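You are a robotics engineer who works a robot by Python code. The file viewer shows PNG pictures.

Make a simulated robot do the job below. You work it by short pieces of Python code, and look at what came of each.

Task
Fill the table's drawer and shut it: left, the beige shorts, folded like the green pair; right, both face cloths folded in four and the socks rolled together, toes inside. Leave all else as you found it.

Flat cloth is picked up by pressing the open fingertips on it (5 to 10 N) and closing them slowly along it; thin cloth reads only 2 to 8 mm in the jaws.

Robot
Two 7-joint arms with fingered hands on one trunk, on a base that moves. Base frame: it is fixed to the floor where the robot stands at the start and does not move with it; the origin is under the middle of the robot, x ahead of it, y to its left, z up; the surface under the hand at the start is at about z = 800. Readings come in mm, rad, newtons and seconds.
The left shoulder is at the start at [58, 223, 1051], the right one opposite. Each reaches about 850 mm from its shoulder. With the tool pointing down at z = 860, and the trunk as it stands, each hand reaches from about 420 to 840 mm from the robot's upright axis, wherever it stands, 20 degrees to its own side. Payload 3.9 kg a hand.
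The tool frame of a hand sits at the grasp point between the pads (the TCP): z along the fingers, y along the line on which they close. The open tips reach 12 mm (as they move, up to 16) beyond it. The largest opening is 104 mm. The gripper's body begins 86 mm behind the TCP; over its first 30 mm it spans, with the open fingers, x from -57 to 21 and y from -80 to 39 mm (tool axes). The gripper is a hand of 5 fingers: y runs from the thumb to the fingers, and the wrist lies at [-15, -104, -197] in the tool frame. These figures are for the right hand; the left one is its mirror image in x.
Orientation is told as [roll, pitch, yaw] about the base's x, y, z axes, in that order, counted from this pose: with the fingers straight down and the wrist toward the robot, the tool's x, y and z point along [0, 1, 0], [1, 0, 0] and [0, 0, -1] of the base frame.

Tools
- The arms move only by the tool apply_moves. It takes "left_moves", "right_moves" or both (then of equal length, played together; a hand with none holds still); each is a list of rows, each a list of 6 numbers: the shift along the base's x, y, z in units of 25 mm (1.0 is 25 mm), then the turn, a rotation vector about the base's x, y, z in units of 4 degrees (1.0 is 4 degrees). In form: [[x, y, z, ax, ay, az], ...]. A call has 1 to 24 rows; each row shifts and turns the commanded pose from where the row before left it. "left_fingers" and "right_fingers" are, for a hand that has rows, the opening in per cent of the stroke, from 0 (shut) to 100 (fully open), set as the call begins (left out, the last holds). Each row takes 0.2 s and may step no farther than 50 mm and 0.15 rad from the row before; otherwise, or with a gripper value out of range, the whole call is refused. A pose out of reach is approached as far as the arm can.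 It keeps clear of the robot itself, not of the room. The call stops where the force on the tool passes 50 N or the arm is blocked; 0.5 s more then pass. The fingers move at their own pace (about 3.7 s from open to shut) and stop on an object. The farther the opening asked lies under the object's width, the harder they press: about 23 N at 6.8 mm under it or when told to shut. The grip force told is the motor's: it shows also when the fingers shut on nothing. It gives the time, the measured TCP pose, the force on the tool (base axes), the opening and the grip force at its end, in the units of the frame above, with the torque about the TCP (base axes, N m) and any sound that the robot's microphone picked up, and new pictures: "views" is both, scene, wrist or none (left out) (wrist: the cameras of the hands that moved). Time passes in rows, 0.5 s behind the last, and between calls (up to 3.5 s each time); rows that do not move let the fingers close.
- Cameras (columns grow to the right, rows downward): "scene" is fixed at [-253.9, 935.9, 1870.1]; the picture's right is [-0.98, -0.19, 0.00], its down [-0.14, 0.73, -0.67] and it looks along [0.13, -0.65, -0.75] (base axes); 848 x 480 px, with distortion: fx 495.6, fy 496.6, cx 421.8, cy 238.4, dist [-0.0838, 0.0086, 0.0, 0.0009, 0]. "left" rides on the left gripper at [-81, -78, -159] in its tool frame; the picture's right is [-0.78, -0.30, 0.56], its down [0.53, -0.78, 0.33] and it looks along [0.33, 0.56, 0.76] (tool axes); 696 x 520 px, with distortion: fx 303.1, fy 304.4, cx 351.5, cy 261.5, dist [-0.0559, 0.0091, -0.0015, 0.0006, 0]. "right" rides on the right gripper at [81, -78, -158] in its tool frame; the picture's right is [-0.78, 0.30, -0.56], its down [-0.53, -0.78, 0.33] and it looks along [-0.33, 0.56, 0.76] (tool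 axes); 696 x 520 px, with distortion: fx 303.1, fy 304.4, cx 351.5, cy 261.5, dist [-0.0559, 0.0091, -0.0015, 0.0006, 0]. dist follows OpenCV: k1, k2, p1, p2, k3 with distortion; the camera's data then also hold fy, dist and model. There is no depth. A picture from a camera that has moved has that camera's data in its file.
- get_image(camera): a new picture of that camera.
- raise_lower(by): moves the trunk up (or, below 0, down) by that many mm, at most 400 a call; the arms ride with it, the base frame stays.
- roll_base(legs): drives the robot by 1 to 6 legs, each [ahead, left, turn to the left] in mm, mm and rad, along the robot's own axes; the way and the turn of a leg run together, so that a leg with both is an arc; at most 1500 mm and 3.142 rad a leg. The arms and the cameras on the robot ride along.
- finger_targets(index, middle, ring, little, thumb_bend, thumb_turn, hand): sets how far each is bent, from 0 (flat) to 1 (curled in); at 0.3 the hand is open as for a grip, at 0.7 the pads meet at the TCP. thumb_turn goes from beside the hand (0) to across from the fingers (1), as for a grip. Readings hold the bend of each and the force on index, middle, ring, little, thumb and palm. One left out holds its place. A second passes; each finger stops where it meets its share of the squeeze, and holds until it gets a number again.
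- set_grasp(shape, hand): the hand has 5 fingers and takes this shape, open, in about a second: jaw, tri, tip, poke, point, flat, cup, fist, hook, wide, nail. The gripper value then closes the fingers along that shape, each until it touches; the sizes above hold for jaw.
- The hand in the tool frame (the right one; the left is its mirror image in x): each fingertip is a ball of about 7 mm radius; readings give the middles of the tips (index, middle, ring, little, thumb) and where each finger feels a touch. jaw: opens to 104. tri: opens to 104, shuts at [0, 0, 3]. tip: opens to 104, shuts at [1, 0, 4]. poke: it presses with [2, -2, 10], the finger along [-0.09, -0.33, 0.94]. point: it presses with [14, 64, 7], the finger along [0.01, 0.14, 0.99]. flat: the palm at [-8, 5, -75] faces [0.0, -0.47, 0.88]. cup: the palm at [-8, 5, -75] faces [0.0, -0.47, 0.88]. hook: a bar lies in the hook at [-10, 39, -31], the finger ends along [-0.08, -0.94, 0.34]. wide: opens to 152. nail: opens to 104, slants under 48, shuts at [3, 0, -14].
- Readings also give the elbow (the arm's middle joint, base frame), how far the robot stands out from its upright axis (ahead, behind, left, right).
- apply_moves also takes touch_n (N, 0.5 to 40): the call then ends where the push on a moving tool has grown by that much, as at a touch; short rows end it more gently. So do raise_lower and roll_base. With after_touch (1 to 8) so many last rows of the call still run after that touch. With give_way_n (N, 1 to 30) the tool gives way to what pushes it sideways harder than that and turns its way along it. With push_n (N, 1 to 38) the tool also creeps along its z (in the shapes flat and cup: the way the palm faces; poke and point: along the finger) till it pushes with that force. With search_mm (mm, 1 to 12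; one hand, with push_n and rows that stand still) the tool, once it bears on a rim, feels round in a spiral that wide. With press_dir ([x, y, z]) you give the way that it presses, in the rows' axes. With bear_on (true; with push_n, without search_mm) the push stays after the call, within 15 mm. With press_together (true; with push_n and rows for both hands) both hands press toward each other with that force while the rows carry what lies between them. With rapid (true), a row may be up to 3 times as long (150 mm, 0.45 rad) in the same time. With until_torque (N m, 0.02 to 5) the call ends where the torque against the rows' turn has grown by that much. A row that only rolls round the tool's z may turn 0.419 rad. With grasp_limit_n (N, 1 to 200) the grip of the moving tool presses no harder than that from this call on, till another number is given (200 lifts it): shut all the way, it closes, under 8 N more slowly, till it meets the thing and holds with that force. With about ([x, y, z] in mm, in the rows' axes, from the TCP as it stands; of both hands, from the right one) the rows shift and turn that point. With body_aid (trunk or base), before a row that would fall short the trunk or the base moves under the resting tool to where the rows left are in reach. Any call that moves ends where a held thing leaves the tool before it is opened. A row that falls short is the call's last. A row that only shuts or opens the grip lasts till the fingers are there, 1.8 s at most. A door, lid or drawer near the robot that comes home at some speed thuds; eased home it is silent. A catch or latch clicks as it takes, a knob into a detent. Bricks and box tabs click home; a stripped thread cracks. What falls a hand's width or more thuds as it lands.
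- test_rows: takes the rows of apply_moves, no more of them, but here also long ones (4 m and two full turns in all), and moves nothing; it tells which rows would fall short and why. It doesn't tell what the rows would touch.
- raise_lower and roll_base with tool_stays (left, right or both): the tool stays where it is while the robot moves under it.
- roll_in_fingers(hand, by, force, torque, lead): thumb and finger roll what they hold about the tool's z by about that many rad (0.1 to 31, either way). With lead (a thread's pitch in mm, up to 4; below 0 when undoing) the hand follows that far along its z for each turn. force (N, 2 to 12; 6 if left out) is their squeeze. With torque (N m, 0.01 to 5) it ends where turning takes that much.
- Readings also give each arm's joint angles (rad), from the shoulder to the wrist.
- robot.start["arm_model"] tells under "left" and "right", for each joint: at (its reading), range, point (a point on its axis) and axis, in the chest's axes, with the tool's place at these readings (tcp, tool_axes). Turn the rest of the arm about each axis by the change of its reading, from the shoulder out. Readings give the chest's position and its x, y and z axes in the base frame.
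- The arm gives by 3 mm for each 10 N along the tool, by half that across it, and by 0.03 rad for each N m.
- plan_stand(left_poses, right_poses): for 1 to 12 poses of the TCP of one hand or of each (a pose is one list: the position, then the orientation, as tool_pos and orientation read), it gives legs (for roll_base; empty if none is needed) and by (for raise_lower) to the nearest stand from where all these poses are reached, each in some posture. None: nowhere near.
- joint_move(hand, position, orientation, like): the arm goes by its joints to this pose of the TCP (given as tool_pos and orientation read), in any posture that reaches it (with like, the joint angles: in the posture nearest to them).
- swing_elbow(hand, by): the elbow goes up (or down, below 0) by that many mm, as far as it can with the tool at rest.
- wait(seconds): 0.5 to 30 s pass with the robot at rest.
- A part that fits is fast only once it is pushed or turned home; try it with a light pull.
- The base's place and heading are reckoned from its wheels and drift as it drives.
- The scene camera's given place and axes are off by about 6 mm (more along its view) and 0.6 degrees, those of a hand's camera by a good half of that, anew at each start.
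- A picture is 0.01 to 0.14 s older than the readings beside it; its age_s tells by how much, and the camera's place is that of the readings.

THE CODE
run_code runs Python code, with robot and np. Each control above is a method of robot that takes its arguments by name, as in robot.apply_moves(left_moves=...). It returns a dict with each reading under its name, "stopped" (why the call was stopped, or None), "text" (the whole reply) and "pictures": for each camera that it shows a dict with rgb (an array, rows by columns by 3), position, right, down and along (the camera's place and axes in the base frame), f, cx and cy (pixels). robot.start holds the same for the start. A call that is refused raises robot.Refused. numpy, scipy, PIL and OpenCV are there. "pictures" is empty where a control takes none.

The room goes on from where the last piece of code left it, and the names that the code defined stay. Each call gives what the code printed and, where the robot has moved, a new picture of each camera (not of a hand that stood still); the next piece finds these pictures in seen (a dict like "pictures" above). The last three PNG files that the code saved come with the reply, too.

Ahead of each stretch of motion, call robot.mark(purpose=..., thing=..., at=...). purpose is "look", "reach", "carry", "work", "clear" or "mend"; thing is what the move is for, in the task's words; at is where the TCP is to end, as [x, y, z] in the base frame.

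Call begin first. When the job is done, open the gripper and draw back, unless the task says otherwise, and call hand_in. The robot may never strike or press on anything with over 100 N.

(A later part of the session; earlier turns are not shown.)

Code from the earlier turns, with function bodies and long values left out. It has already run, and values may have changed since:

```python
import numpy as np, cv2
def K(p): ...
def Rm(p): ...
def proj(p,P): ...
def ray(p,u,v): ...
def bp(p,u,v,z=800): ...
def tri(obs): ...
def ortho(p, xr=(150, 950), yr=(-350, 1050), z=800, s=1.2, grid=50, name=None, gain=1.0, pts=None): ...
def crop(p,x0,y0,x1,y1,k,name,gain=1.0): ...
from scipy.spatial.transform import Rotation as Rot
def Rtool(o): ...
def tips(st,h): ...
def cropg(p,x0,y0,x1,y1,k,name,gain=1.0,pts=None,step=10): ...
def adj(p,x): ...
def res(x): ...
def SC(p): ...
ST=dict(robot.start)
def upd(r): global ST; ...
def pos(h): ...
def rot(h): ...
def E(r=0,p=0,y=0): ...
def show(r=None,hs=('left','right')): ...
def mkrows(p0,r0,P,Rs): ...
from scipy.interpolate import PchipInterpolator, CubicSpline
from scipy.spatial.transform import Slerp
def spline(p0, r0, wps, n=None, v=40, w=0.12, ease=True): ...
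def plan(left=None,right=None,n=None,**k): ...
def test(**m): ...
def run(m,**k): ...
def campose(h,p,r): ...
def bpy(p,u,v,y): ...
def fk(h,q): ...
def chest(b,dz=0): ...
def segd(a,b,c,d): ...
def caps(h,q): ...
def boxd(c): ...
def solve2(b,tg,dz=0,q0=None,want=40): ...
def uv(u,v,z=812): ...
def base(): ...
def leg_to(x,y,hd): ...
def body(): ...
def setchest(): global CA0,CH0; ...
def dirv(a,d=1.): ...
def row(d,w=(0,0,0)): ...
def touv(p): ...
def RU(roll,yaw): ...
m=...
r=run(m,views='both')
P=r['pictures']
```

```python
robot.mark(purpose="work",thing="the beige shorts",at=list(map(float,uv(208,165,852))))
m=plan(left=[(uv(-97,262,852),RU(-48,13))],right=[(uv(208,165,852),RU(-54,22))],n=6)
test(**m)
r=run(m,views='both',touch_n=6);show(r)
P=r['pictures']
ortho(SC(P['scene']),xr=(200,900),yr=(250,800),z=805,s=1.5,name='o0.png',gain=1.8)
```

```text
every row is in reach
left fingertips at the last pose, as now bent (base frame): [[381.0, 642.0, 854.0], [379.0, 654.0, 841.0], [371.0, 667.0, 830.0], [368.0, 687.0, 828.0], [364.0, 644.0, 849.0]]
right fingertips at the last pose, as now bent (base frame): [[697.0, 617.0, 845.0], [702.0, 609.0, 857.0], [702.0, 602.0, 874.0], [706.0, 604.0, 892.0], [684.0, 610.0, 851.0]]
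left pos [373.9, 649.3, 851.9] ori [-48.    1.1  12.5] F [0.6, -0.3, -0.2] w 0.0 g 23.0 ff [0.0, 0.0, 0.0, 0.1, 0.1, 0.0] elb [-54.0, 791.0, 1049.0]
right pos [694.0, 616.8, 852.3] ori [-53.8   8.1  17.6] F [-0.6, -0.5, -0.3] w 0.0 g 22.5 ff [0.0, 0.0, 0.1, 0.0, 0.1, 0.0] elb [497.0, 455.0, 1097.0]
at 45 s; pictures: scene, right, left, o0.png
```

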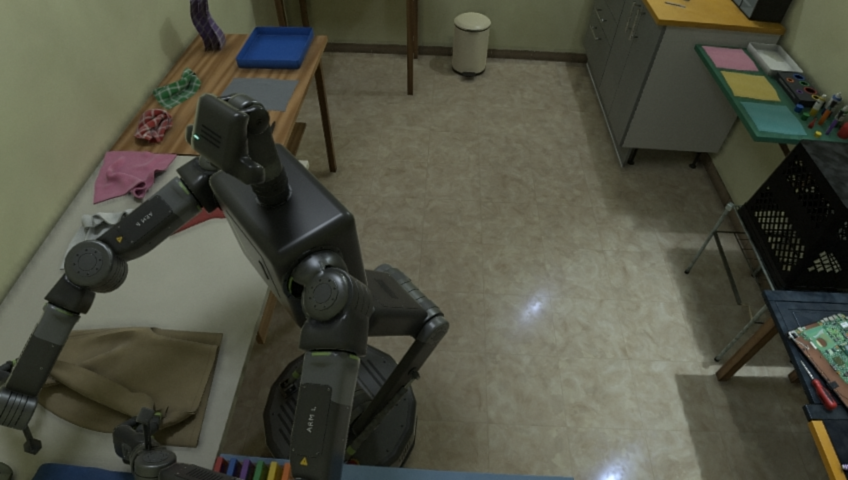

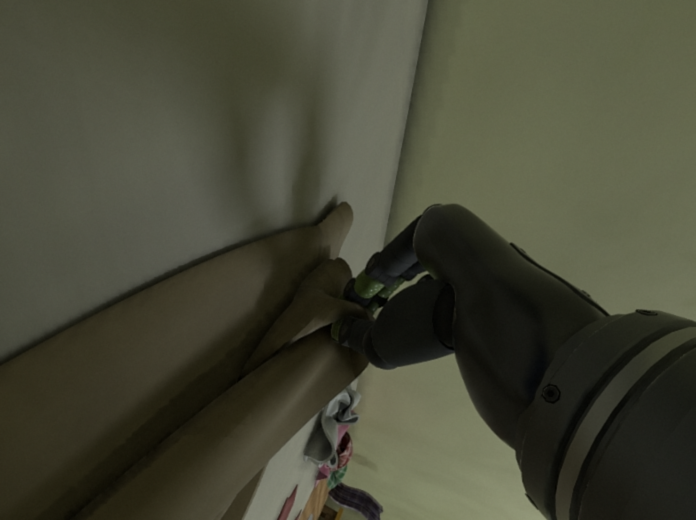

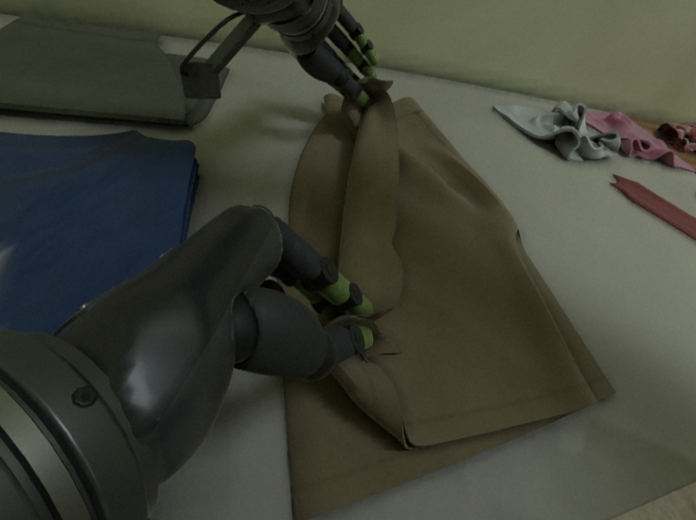

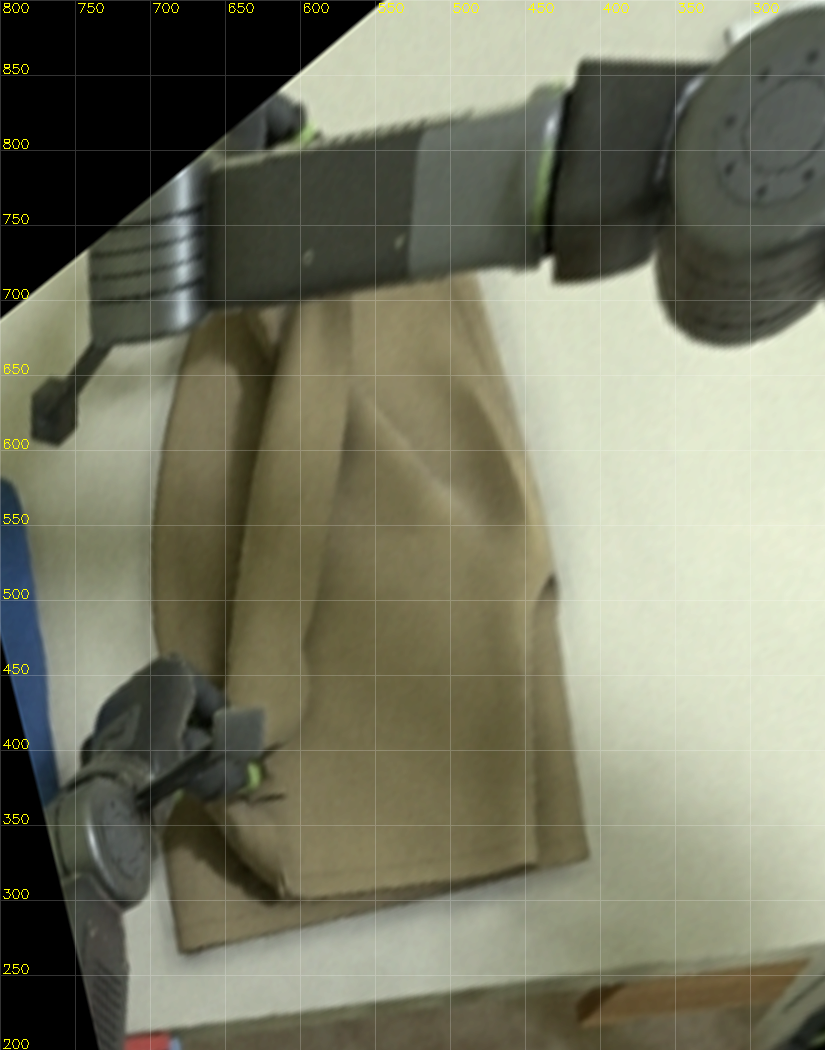

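```python
robot.mark(purpose="mend",thing="the beige shorts",at=list(map(float,uv(205,70,872))))
Rp=[(100,120),(10,172),(-45,150),(-30,110),(25,86),(70,70)]
Lp=[(185,165),(55,265),(0,255),(40,200),(122,148),(185,105)]
def pairrows(Lw,Rw,ns):
    # same knots in time for both hands
    out={}
    for h,W in (('left',Lw),('right',Rw)):
        if W is None: continue
        t=np.r_[0,np.cumsum(ns)];Pp=np.array([pos(h)]+[w[0] for w in W]);Rs=[rot(h)]
        for w in W: Rs.append(w[1] if w[1] is not None else Rs[-1])
        f=PchipInterpolator(t,Pp);sl=Slerp(t,Rot.concatenate(Rs));tt=np.arange(1,t[-1]+1)
        out[h+'_moves']=mkrows(Pp[0],Rs[0],f(tt),[sl(x) for x in tt])
    return out
m=pairrows([(uv(-92,v,802+z),RU(-46,15)) for v,z in Lp],[(uv(206,v,802+z),RU(-54,22)) for v,z in Rp],[4,5,3,3,4,4])
print(np.abs(np.array(m['left_moves'])).max(0));test(**m)
r=run(m,views='both');show(r)
P=r['pictures']
ortho(SC(P['scene']),xr=(200,900),yr=(250,800),z=805,s=1.5,name='o0.png',gain=1.8)
ortho(P['left'],xr=(200,900),yr=(250,800),z=805,s=1.5,name='o1.png',gain=2)
```

```text
[0.22352938 1.10211104 1.27638913 0.10697006 0.10764429 0.09004461]
every row is in reach
left fingertips at the last pose, as now bent (base frame): [[403.0, 568.0, 908.0], [401.0, 579.0, 896.0], [392.0, 593.0, 886.0], [388.0, 612.0, 885.0], [386.0, 569.0, 905.0]]
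right fingertips at the last pose, as now bent (base frame): [[713.0, 522.0, 865.0], [719.0, 514.0, 877.0], [719.0, 507.0, 893.0], [723.0, 509.0, 912.0], [701.0, 515.0, 871.0]]
left pos [395.8, 574.3, 907.0] ori [-45.7   2.4  14.1] F [0.7, -0.3, -0.1] w 0.0 g 23.0 ff [0.1, 0.0, 0.0, 0.0, 0.1, 0.0] elb [10.0, 809.0, 1165.0]
right pos [710.0, 521.2, 871.6] ori [-53.2   8.6  18. ] F [-0.8, 0.0, -0.4] w 0.0 g 22.7 ff [0.0, 0.0, 0.0, 0.0, 0.0, 0.1] elb [589.0, 364.0, 1152.0]
at 51 s; pictures: scene, right, left, o0.png, o1.png
```

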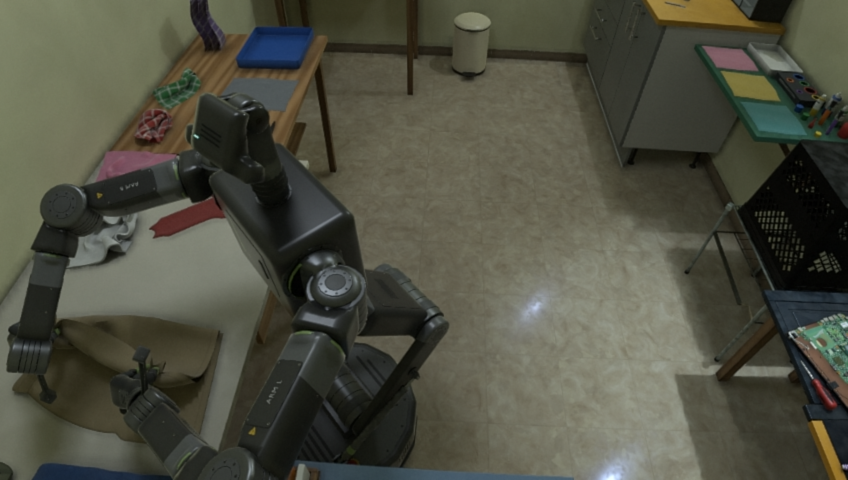

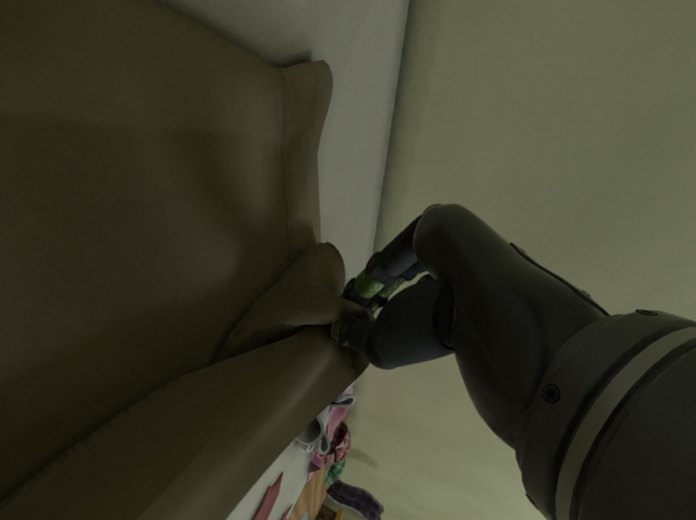

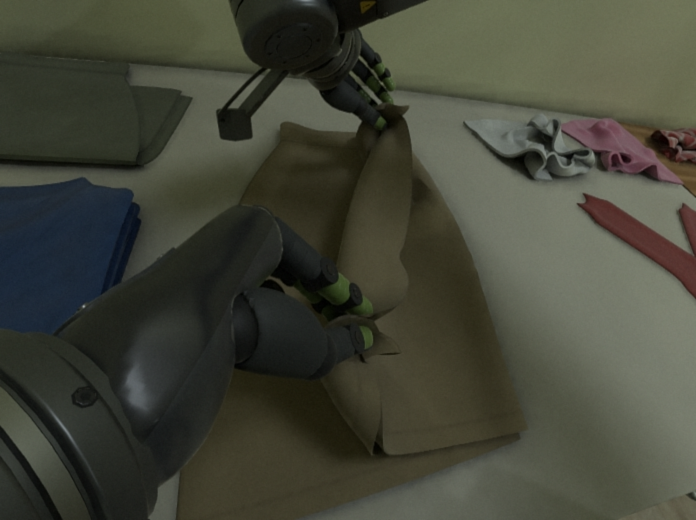

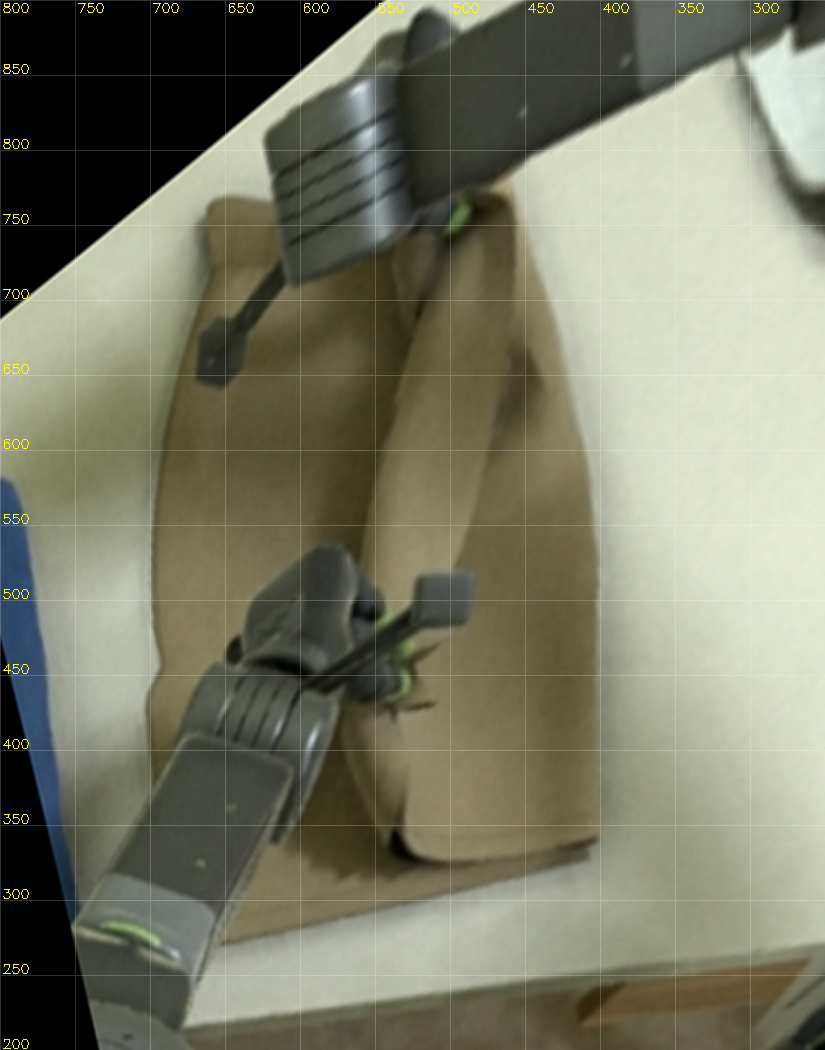

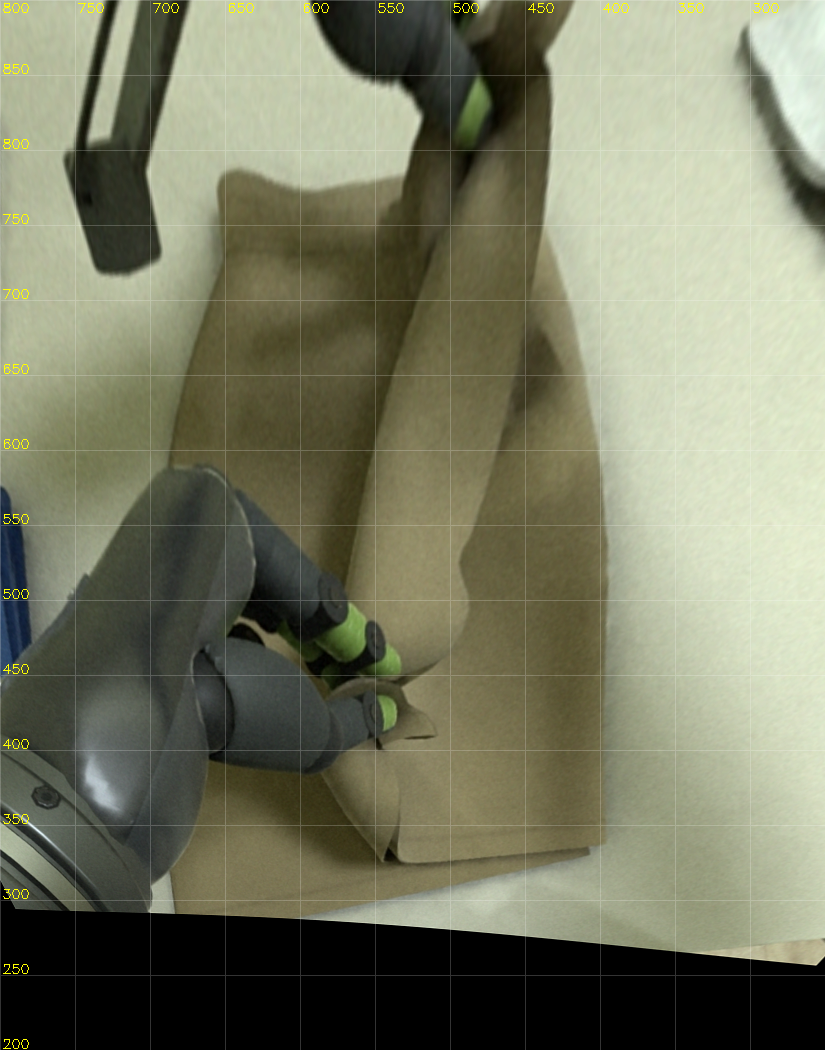

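```python
robot.mark(purpose="work",thing="the beige shorts",at=list(map(float,uv(206,110,853))))
m=plan(left=[(uv(-93,228,858),RU(-48,14))],right=[(uv(206,112,853),RU(-54,22))],n=5)
r=run(m,views='both');show(r)
P=r['pictures']
ortho(SC(P['scene']),xr=(200,900),yr=(250,800),z=805,s=1.5,name='o0.png',gain=1.8)
ortho(P['left'],xr=(200,900),yr=(250,800),z=805,s=1.5,name='o1.png',gain=2)
```

```text
left pos [385.2, 616.8, 857.8] ori [-48.    1.5  12.9] F [0.5, -0.4, -0.2] w 0.0 g 23.5 ff [0.1, 0.0, 0.1, 0.1, 0.0, 0.0] elb [-30.0, 802.0, 1081.0]
right pos [701.2, 564.5, 852.4] ori [-53.4   8.2  17.9] F [-0.6, -0.5, -0.6] w 0.0 g 23.1 ff [0.0, 0.0, 0.0, 0.0, 0.0, 0.1] elb [557.0, 406.0, 1128.0]
at 52 s; pictures: scene, right, left, o0.png, o1.png
```

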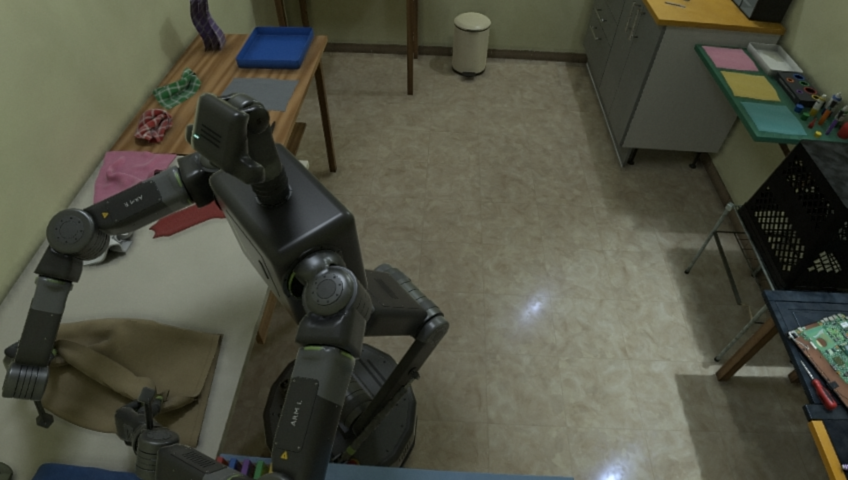

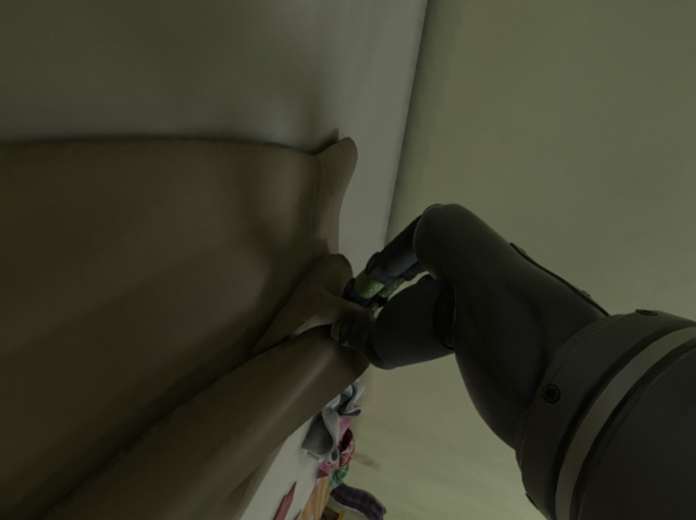

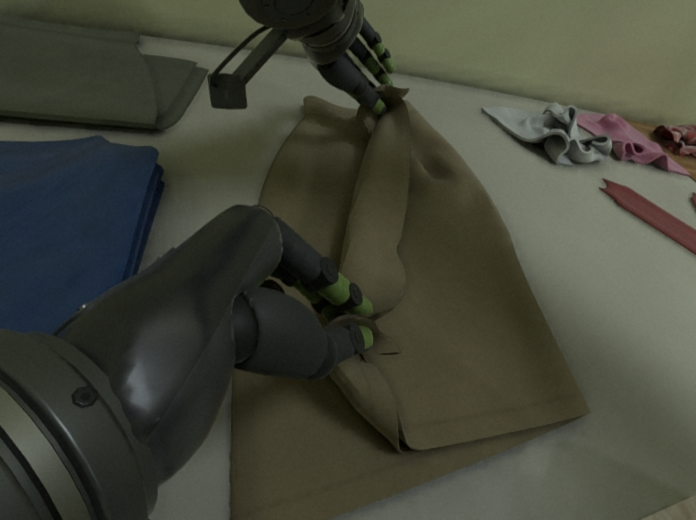

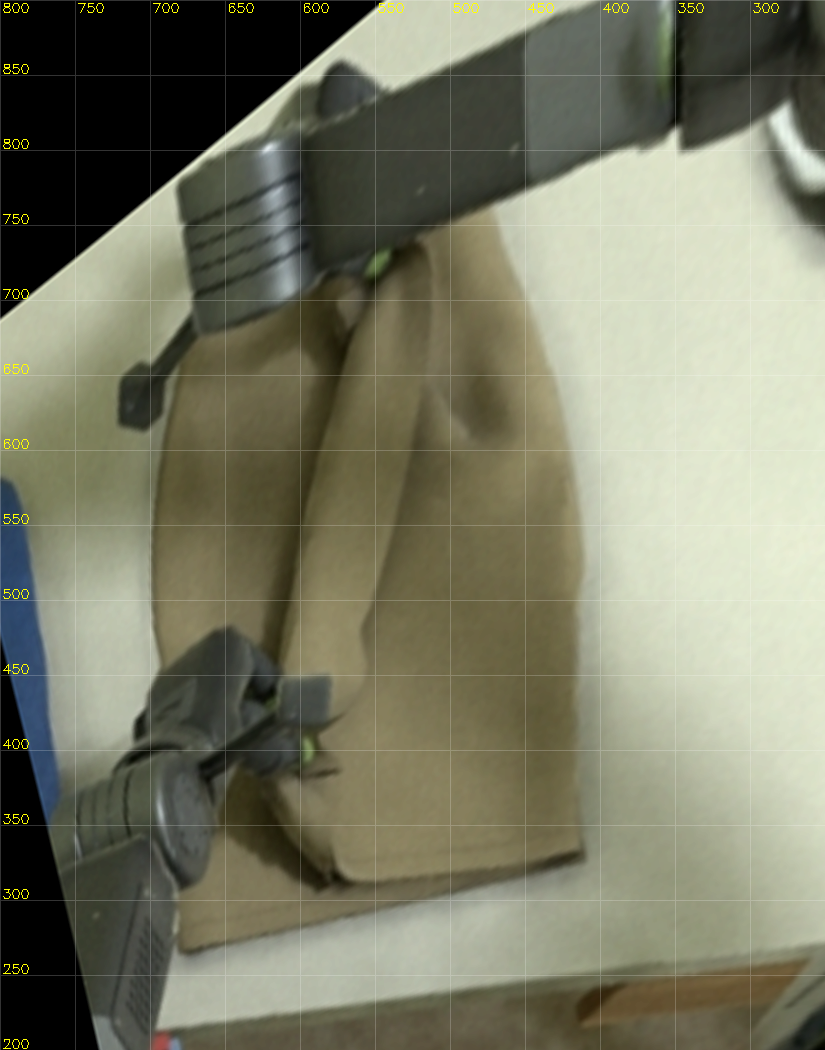

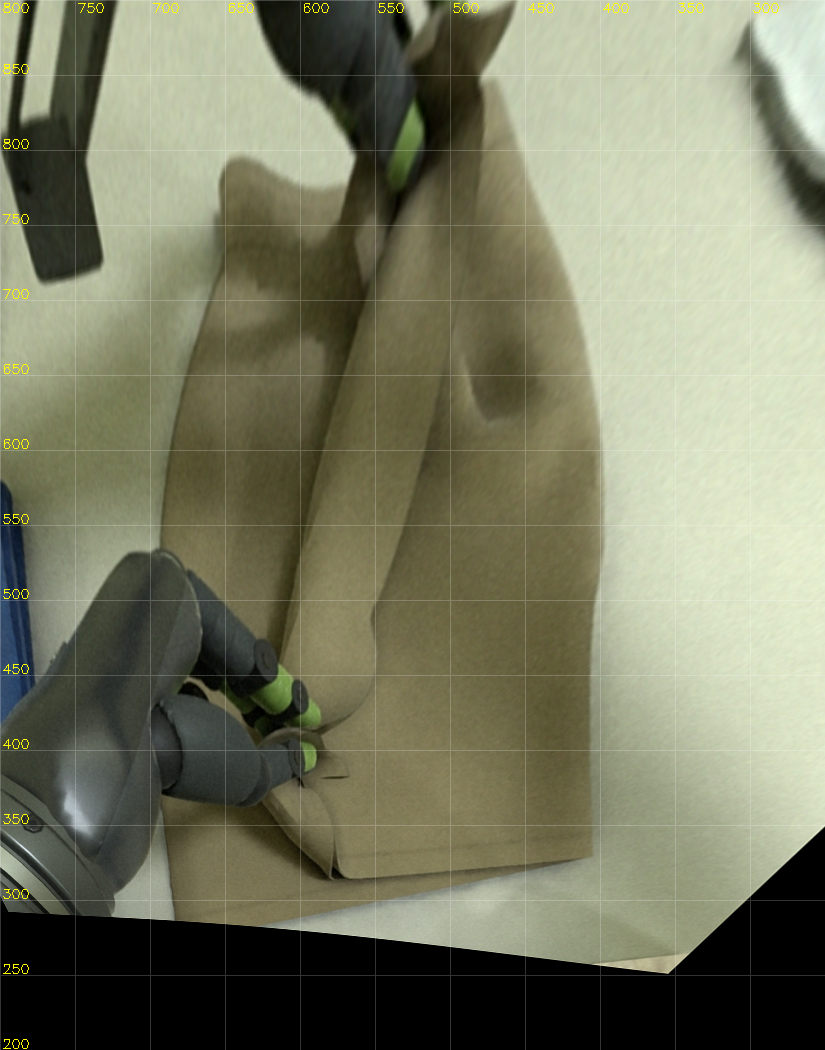

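```python
robot.mark(purpose="clear",thing="the beige shorts",at=list(map(float,uv(200,185,930))))
m=pairrows([(pos('left'),None),(uv(-93,275,885),RU(-44,14)),(uv(-93,320,950),RU(-25,14))],[(pos('right'),None),(uv(203,160,880),RU(-45,22)),(uv(195,205,945),RU(-25,22))],[5,4,5])
test(**m)
r=run(m,left_fingers=60,right_fingers=60,views='both');show(r)
P=r['pictures']
ortho(SC(P['scene']),xr=(200,900),yr=(250,800),z=805,s=1.5,name='o0.png',gain=1.8)
ortho(P['left'],xr=(200,900),yr=(250,800),z=805,s=1.5,name='o1.png',gain=2)
```

```text
every row is in reach
left fingertips at the last pose, as now bent (base frame): [[375.0, 699.0, 949.0], [372.0, 715.0, 942.0], [363.0, 731.0, 938.0], [359.0, 750.0, 943.0], [357.0, 702.0, 947.0]]
right fingertips at the last pose, as now bent (base frame): [[676.0, 656.0, 940.0], [682.0, 643.0, 946.0], [683.0, 629.0, 957.0], [689.0, 622.0, 974.0], [664.0, 646.0, 943.0]]
left pos [366.9, 706.4, 950.5] ori [-25.1   1.1  13.8] F [0.2, -0.2, 0.0] w 61.7 g 0.1 ff [0.1, 0.0, 0.0, 0.0, 0.1, 0.0] elb [-50.0, 809.0, 1189.0]
right pos [673.1, 651.7, 945.4] ori [-24.9   4.3  21. ] F [0.3, -0.3, 0.5] w 61.0 g 0.1 ff [0.0, 0.0, 0.0, 0.0, 0.0, 0.1] elb [574.0, 384.0, 1191.0]
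at 56 s; pictures: scene, right, left, o0.png, o1.png
```

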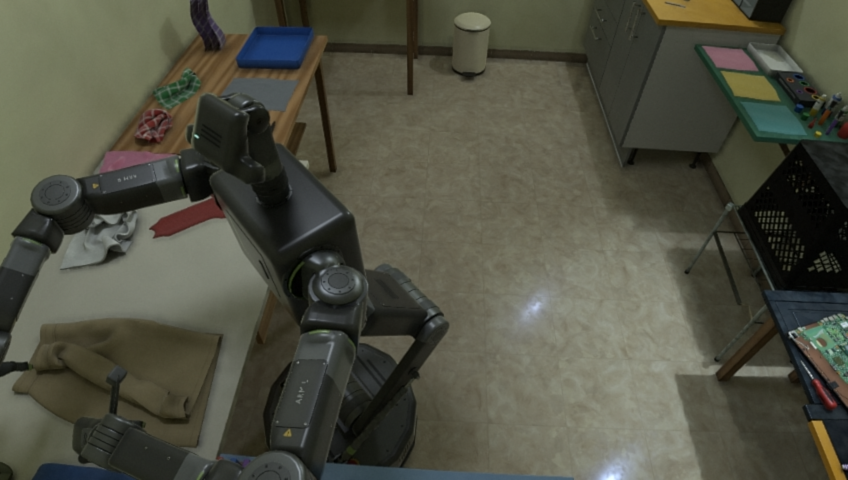

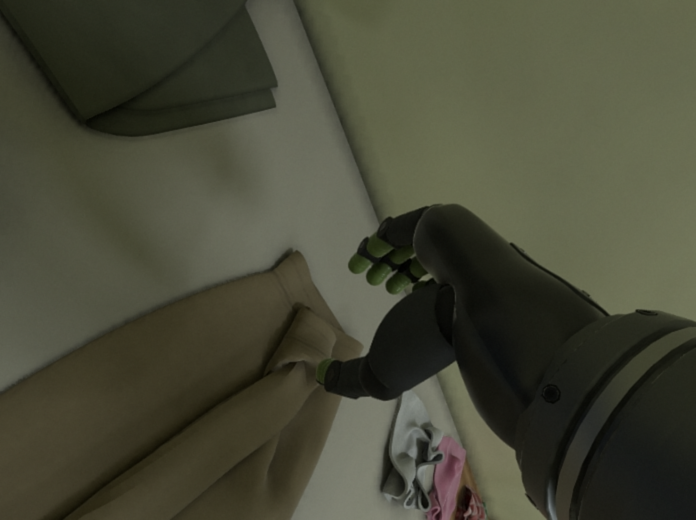

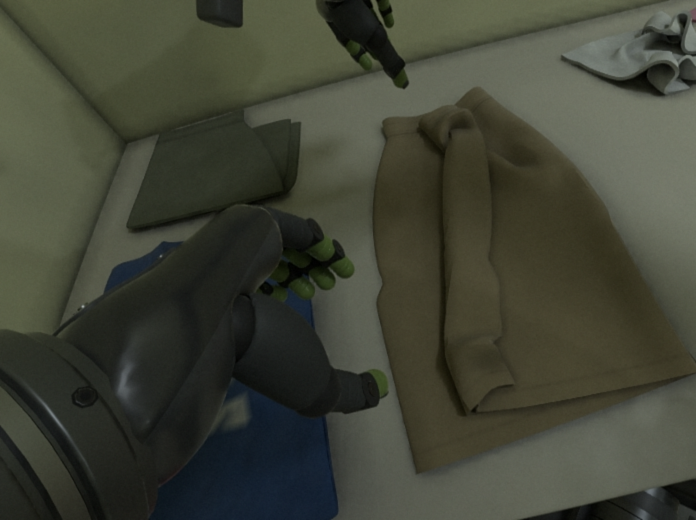

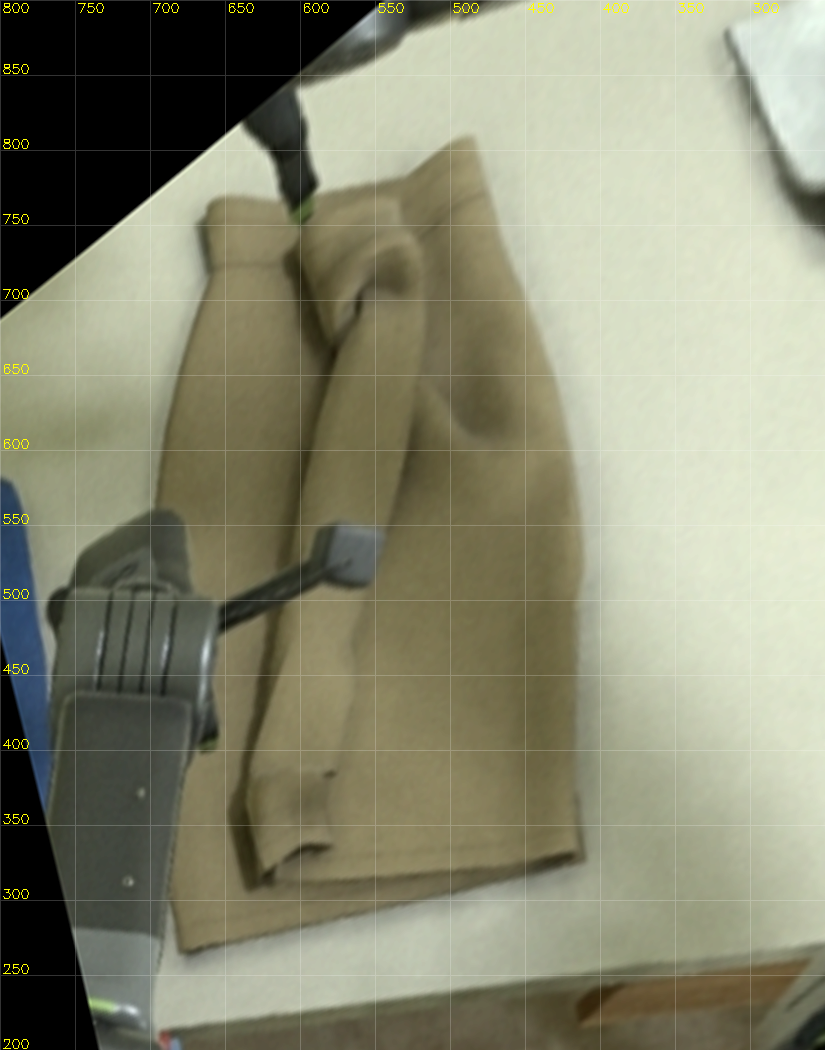

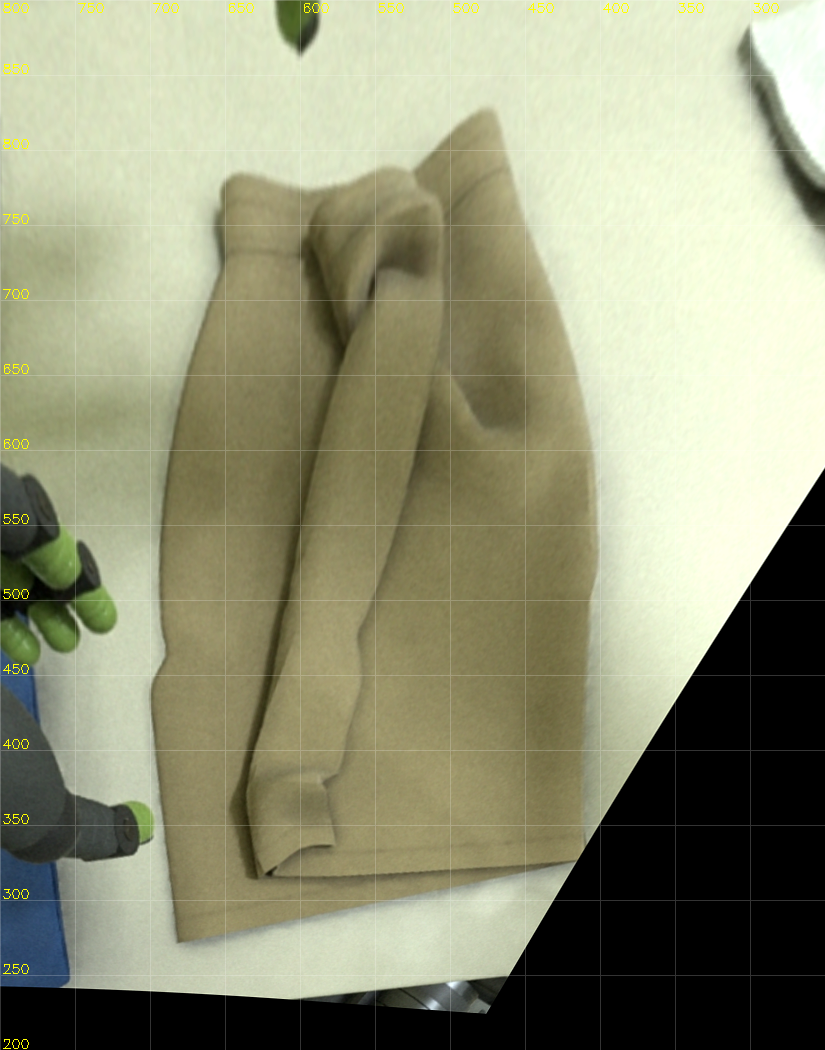

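```python
robot.mark(purpose="mend",thing="the beige shorts",at=list(map(float,uv(-112,312,820))))
m=pairrows([(uv(-82,190,885),E(0,0,-2)),(uv(-76,135,835),E(0,0,-6)),(uv(-78,150,819),E(0,0,-6))],
           [(uv(178,100,890),E(0,0,2)),(uv(172,45,838),E(0,0,-3)),(uv(174,58,819),E(0,0,-3))],[6,3,3])
test(**m)
r=run(m,left_fingers=100,right_fingers=100,views='wrist');show(r)
P=r['pictures']
ortho(P['left'],xr=(200,900),yr=(250,800),z=808,s=1.5,name='o1.png',gain=2,pts=np.r_[tips(ST,'left'),tips(ST,'right')])
```

```text
every row is in reach
left fingertips at the last pose, as now bent (base frame): [[454.0, 533.0, 815.0], [456.0, 550.0, 815.0], [459.0, 567.0, 819.0], [462.0, 582.0, 831.0], [377.0, 547.0, 816.0]]
right fingertips at the last pose, as now bent (base frame): [[720.0, 508.0, 815.0], [720.0, 491.0, 815.0], [720.0, 475.0, 819.0], [720.0, 459.0, 831.0], [643.0, 506.0, 816.0]]
left pos [416.7, 543.6, 819.1] ori [ 0.2 -0.1 -5.9] F [0.0, 0.0, 0.4] w 98.6 g 0.1 ff [0.0, 0.1, 0.0, 0.0, 0.1, 0.0] elb [122.0, 773.0, 1134.0]
right pos [682.4, 503.9, 819.6] ori [ 0.1  0.2 -3.1] F [-0.7, 0.0, 0.9] w 97.2 g 0.1 ff [0.1, 0.1, 0.0, 0.0, 0.0, 0.0] elb [635.0, 219.0, 1131.0]
at 60 s; pictures: scene, right, left, o1.png
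```

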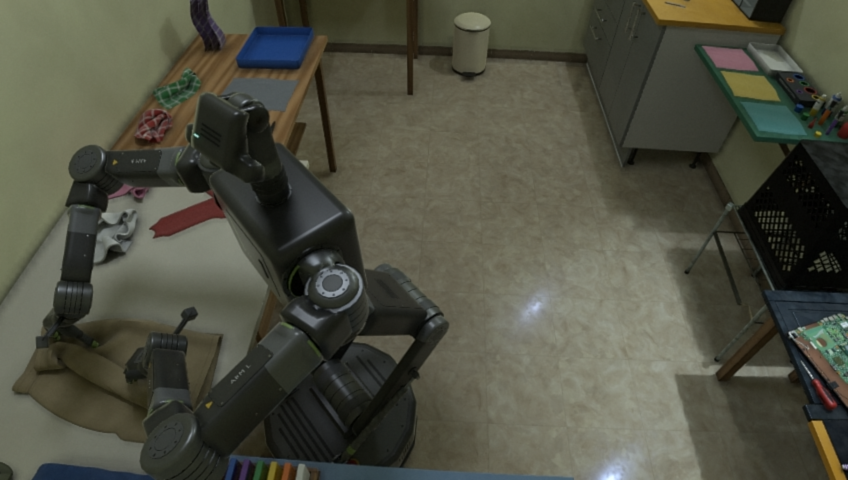

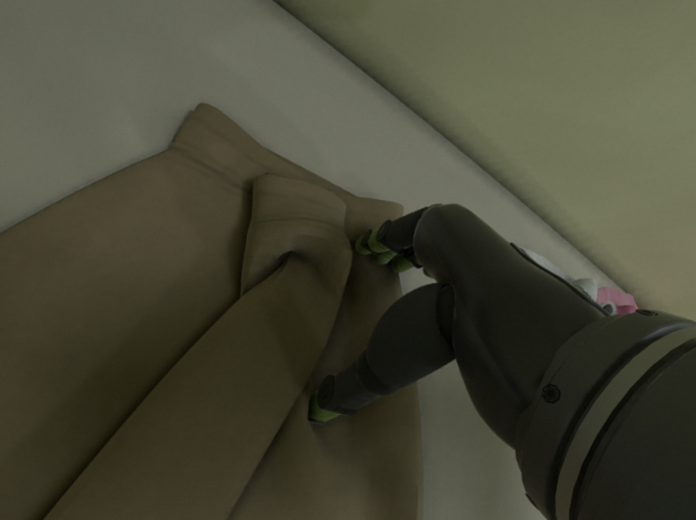

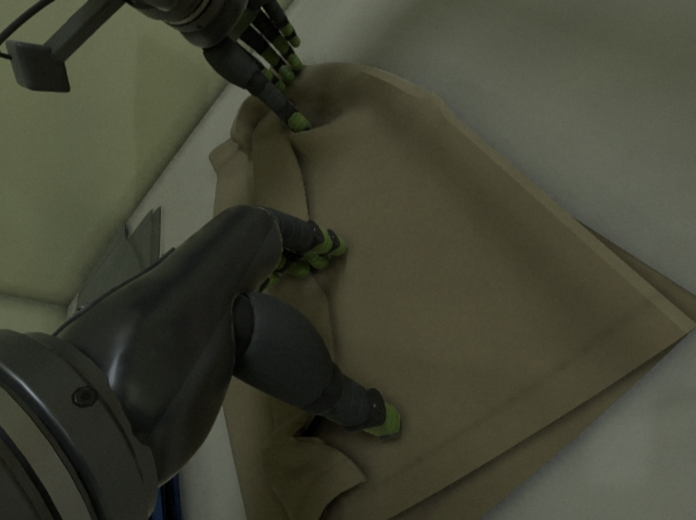

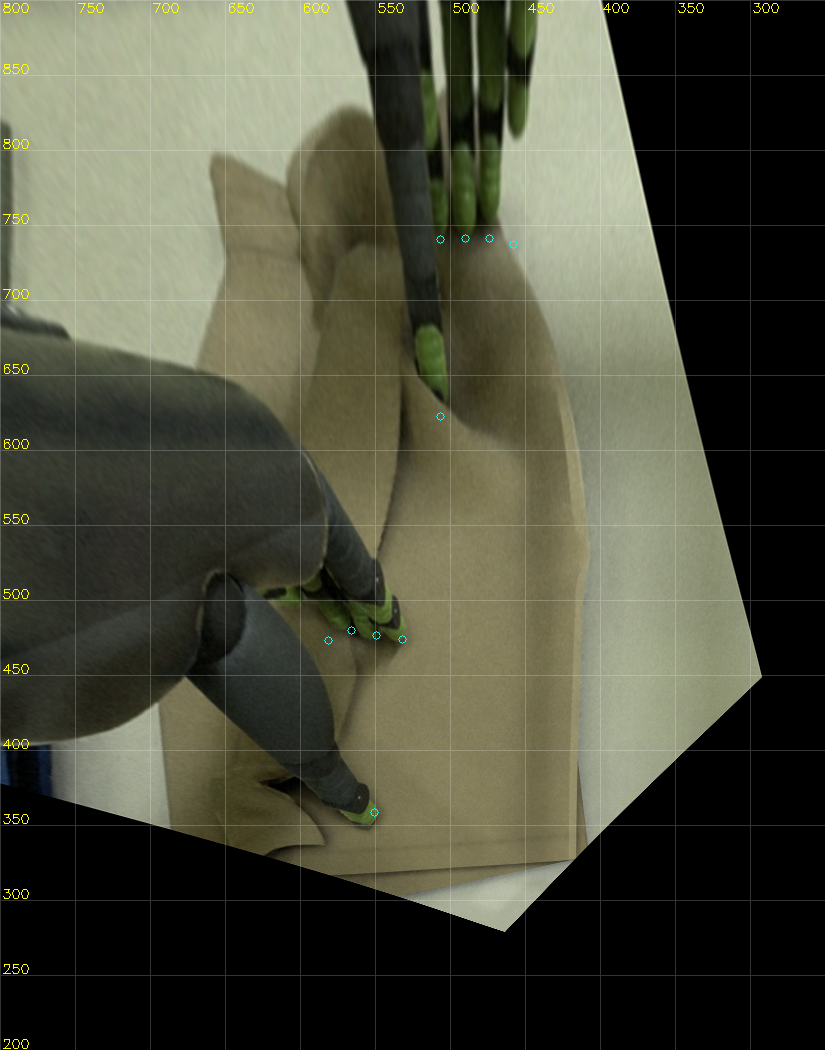

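```python
m=plan(left=[(uv(-92,232,821),E(0,0,0))],right=[(uv(186,142,821),E(0,0,0))],n=8,ease=False)
r=run(m,views='both');show(r)
P=r['pictures']
ortho(SC(P['scene']),xr=(200,900),yr=(250,800),z=808,s=1.5,name='o0.png',gain=1.8)
```

```text
left pos [385.8, 619.7, 820.7] ori [0.  0.1 0.1] F [0.3, -0.2, 0.6] w 98.6 g 0.1 ff [0.1, 0.0, 0.1, 0.0, 0.0, 0.1] elb [60.0, 798.0, 1147.0]
right pos [674.9, 589.4, 821.2] ori [-0.3  0.2  0.1] F [-0.9, 0.2, 0.5] w 96.0 g 0.1 ff [0.0, 0.0, 0.1, 0.0, 0.0, 0.0] elb [619.0, 294.0, 1125.0]
at 63 s; pictures: scene, right, left, o0.png
```

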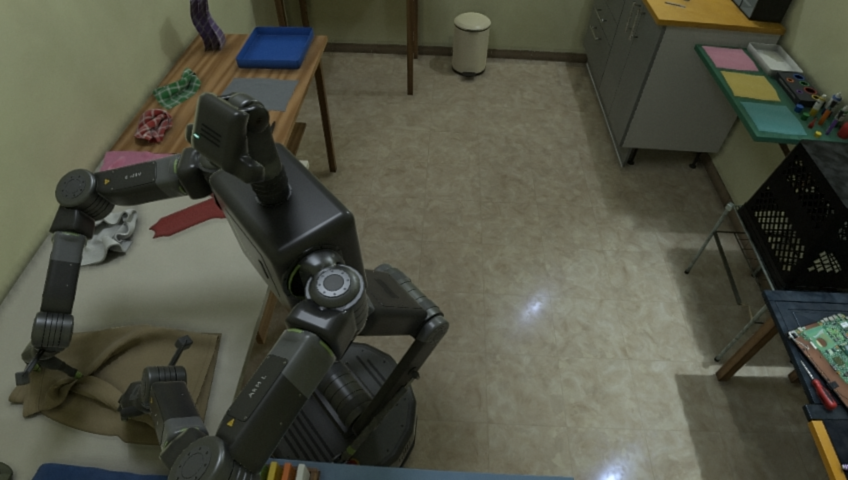

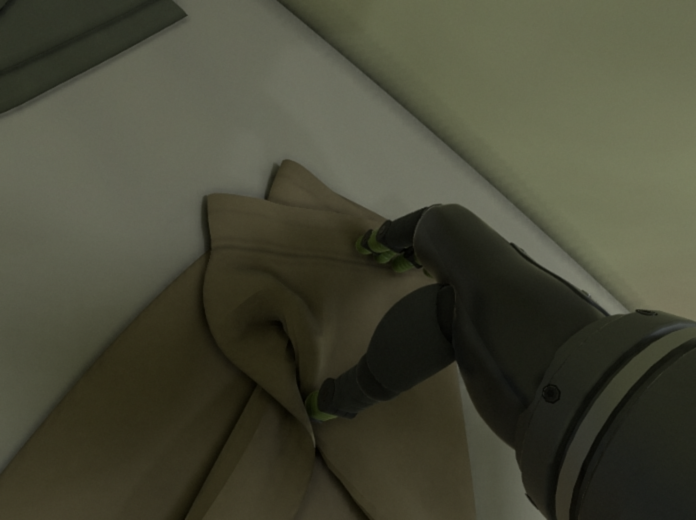

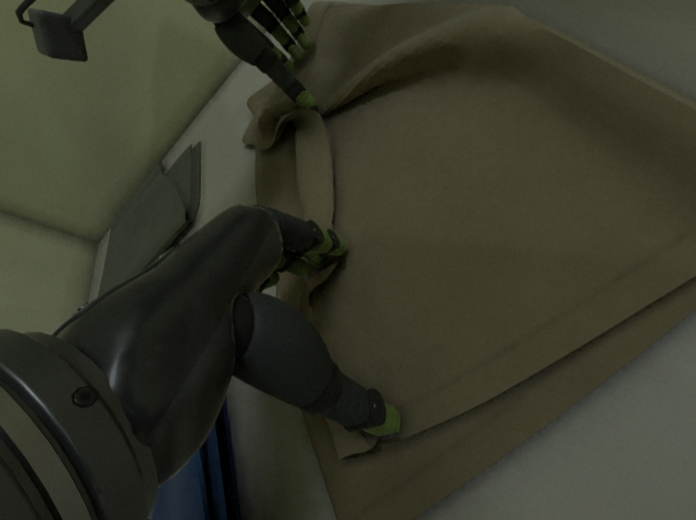

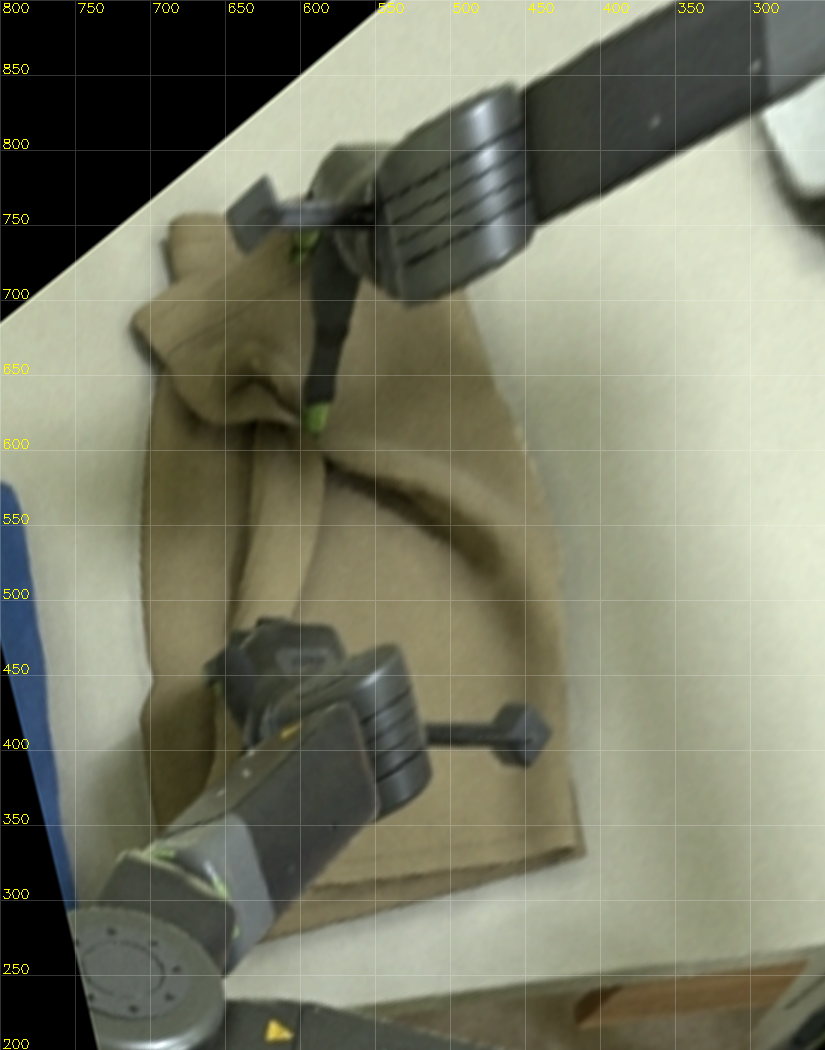

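```python
pr=pos('right')
m=pairrows([(uv(-108,312,820),E(0,0,8)),(uv(-108,318,850),E(0,0,8)),(uv(-108,318,930),E(0,0,8))],
           [(pr+[25,-42,0],E(0,0,-4)),(pr+[27,-44,30],E(0,0,-4)),(pr+[27,-44,110],E(0,0,-4))],[8,3,3])
test(**m)
r=run(m,views='both');show(r)
P=r['pictures']
ortho(SC(P['scene']),xr=(200,900),yr=(250,800),z=808,s=1.5,name='o0.png',gain=1.8)
ortho(P['left'],xr=(200,900),yr=(250,800),z=808,s=1.5,name='o1.png',gain=2)
```

```text
every row is in reach
left fingertips at the last pose, as now bent (base frame): [[411.0, 704.0, 927.0], [410.0, 721.0, 927.0], [407.0, 738.0, 930.0], [399.0, 752.0, 947.0], [294.0, 693.0, 928.0]]
right fingertips at the last pose, as now bent (base frame): [[760.0, 547.0, 928.0], [761.0, 530.0, 927.0], [760.0, 513.0, 931.0], [756.0, 498.0, 950.0], [647.0, 549.0, 929.0]]
left pos [352.8, 702.5, 929.6] ori [-0.2  0.1  8.1] F [0.0, 0.1, 0.2] w 98.7 g 0.1 ff [0.0, 0.0, 0.0, 0.0, 0.0, 0.1] elb [-18.0, 801.0, 1238.0]
right pos [702.2, 544.8, 930.6] ori [ 0.2  0.  -4. ] F [-0.7, 0.7, -0.2] w 102.9 g 0.2 ff [0.1, 0.0, 0.0, 0.0, 0.0, 0.0] elb [634.0, 238.0, 1176.0]
at 68 s; pictures: scene, right, left, o0.png, o1.png
```

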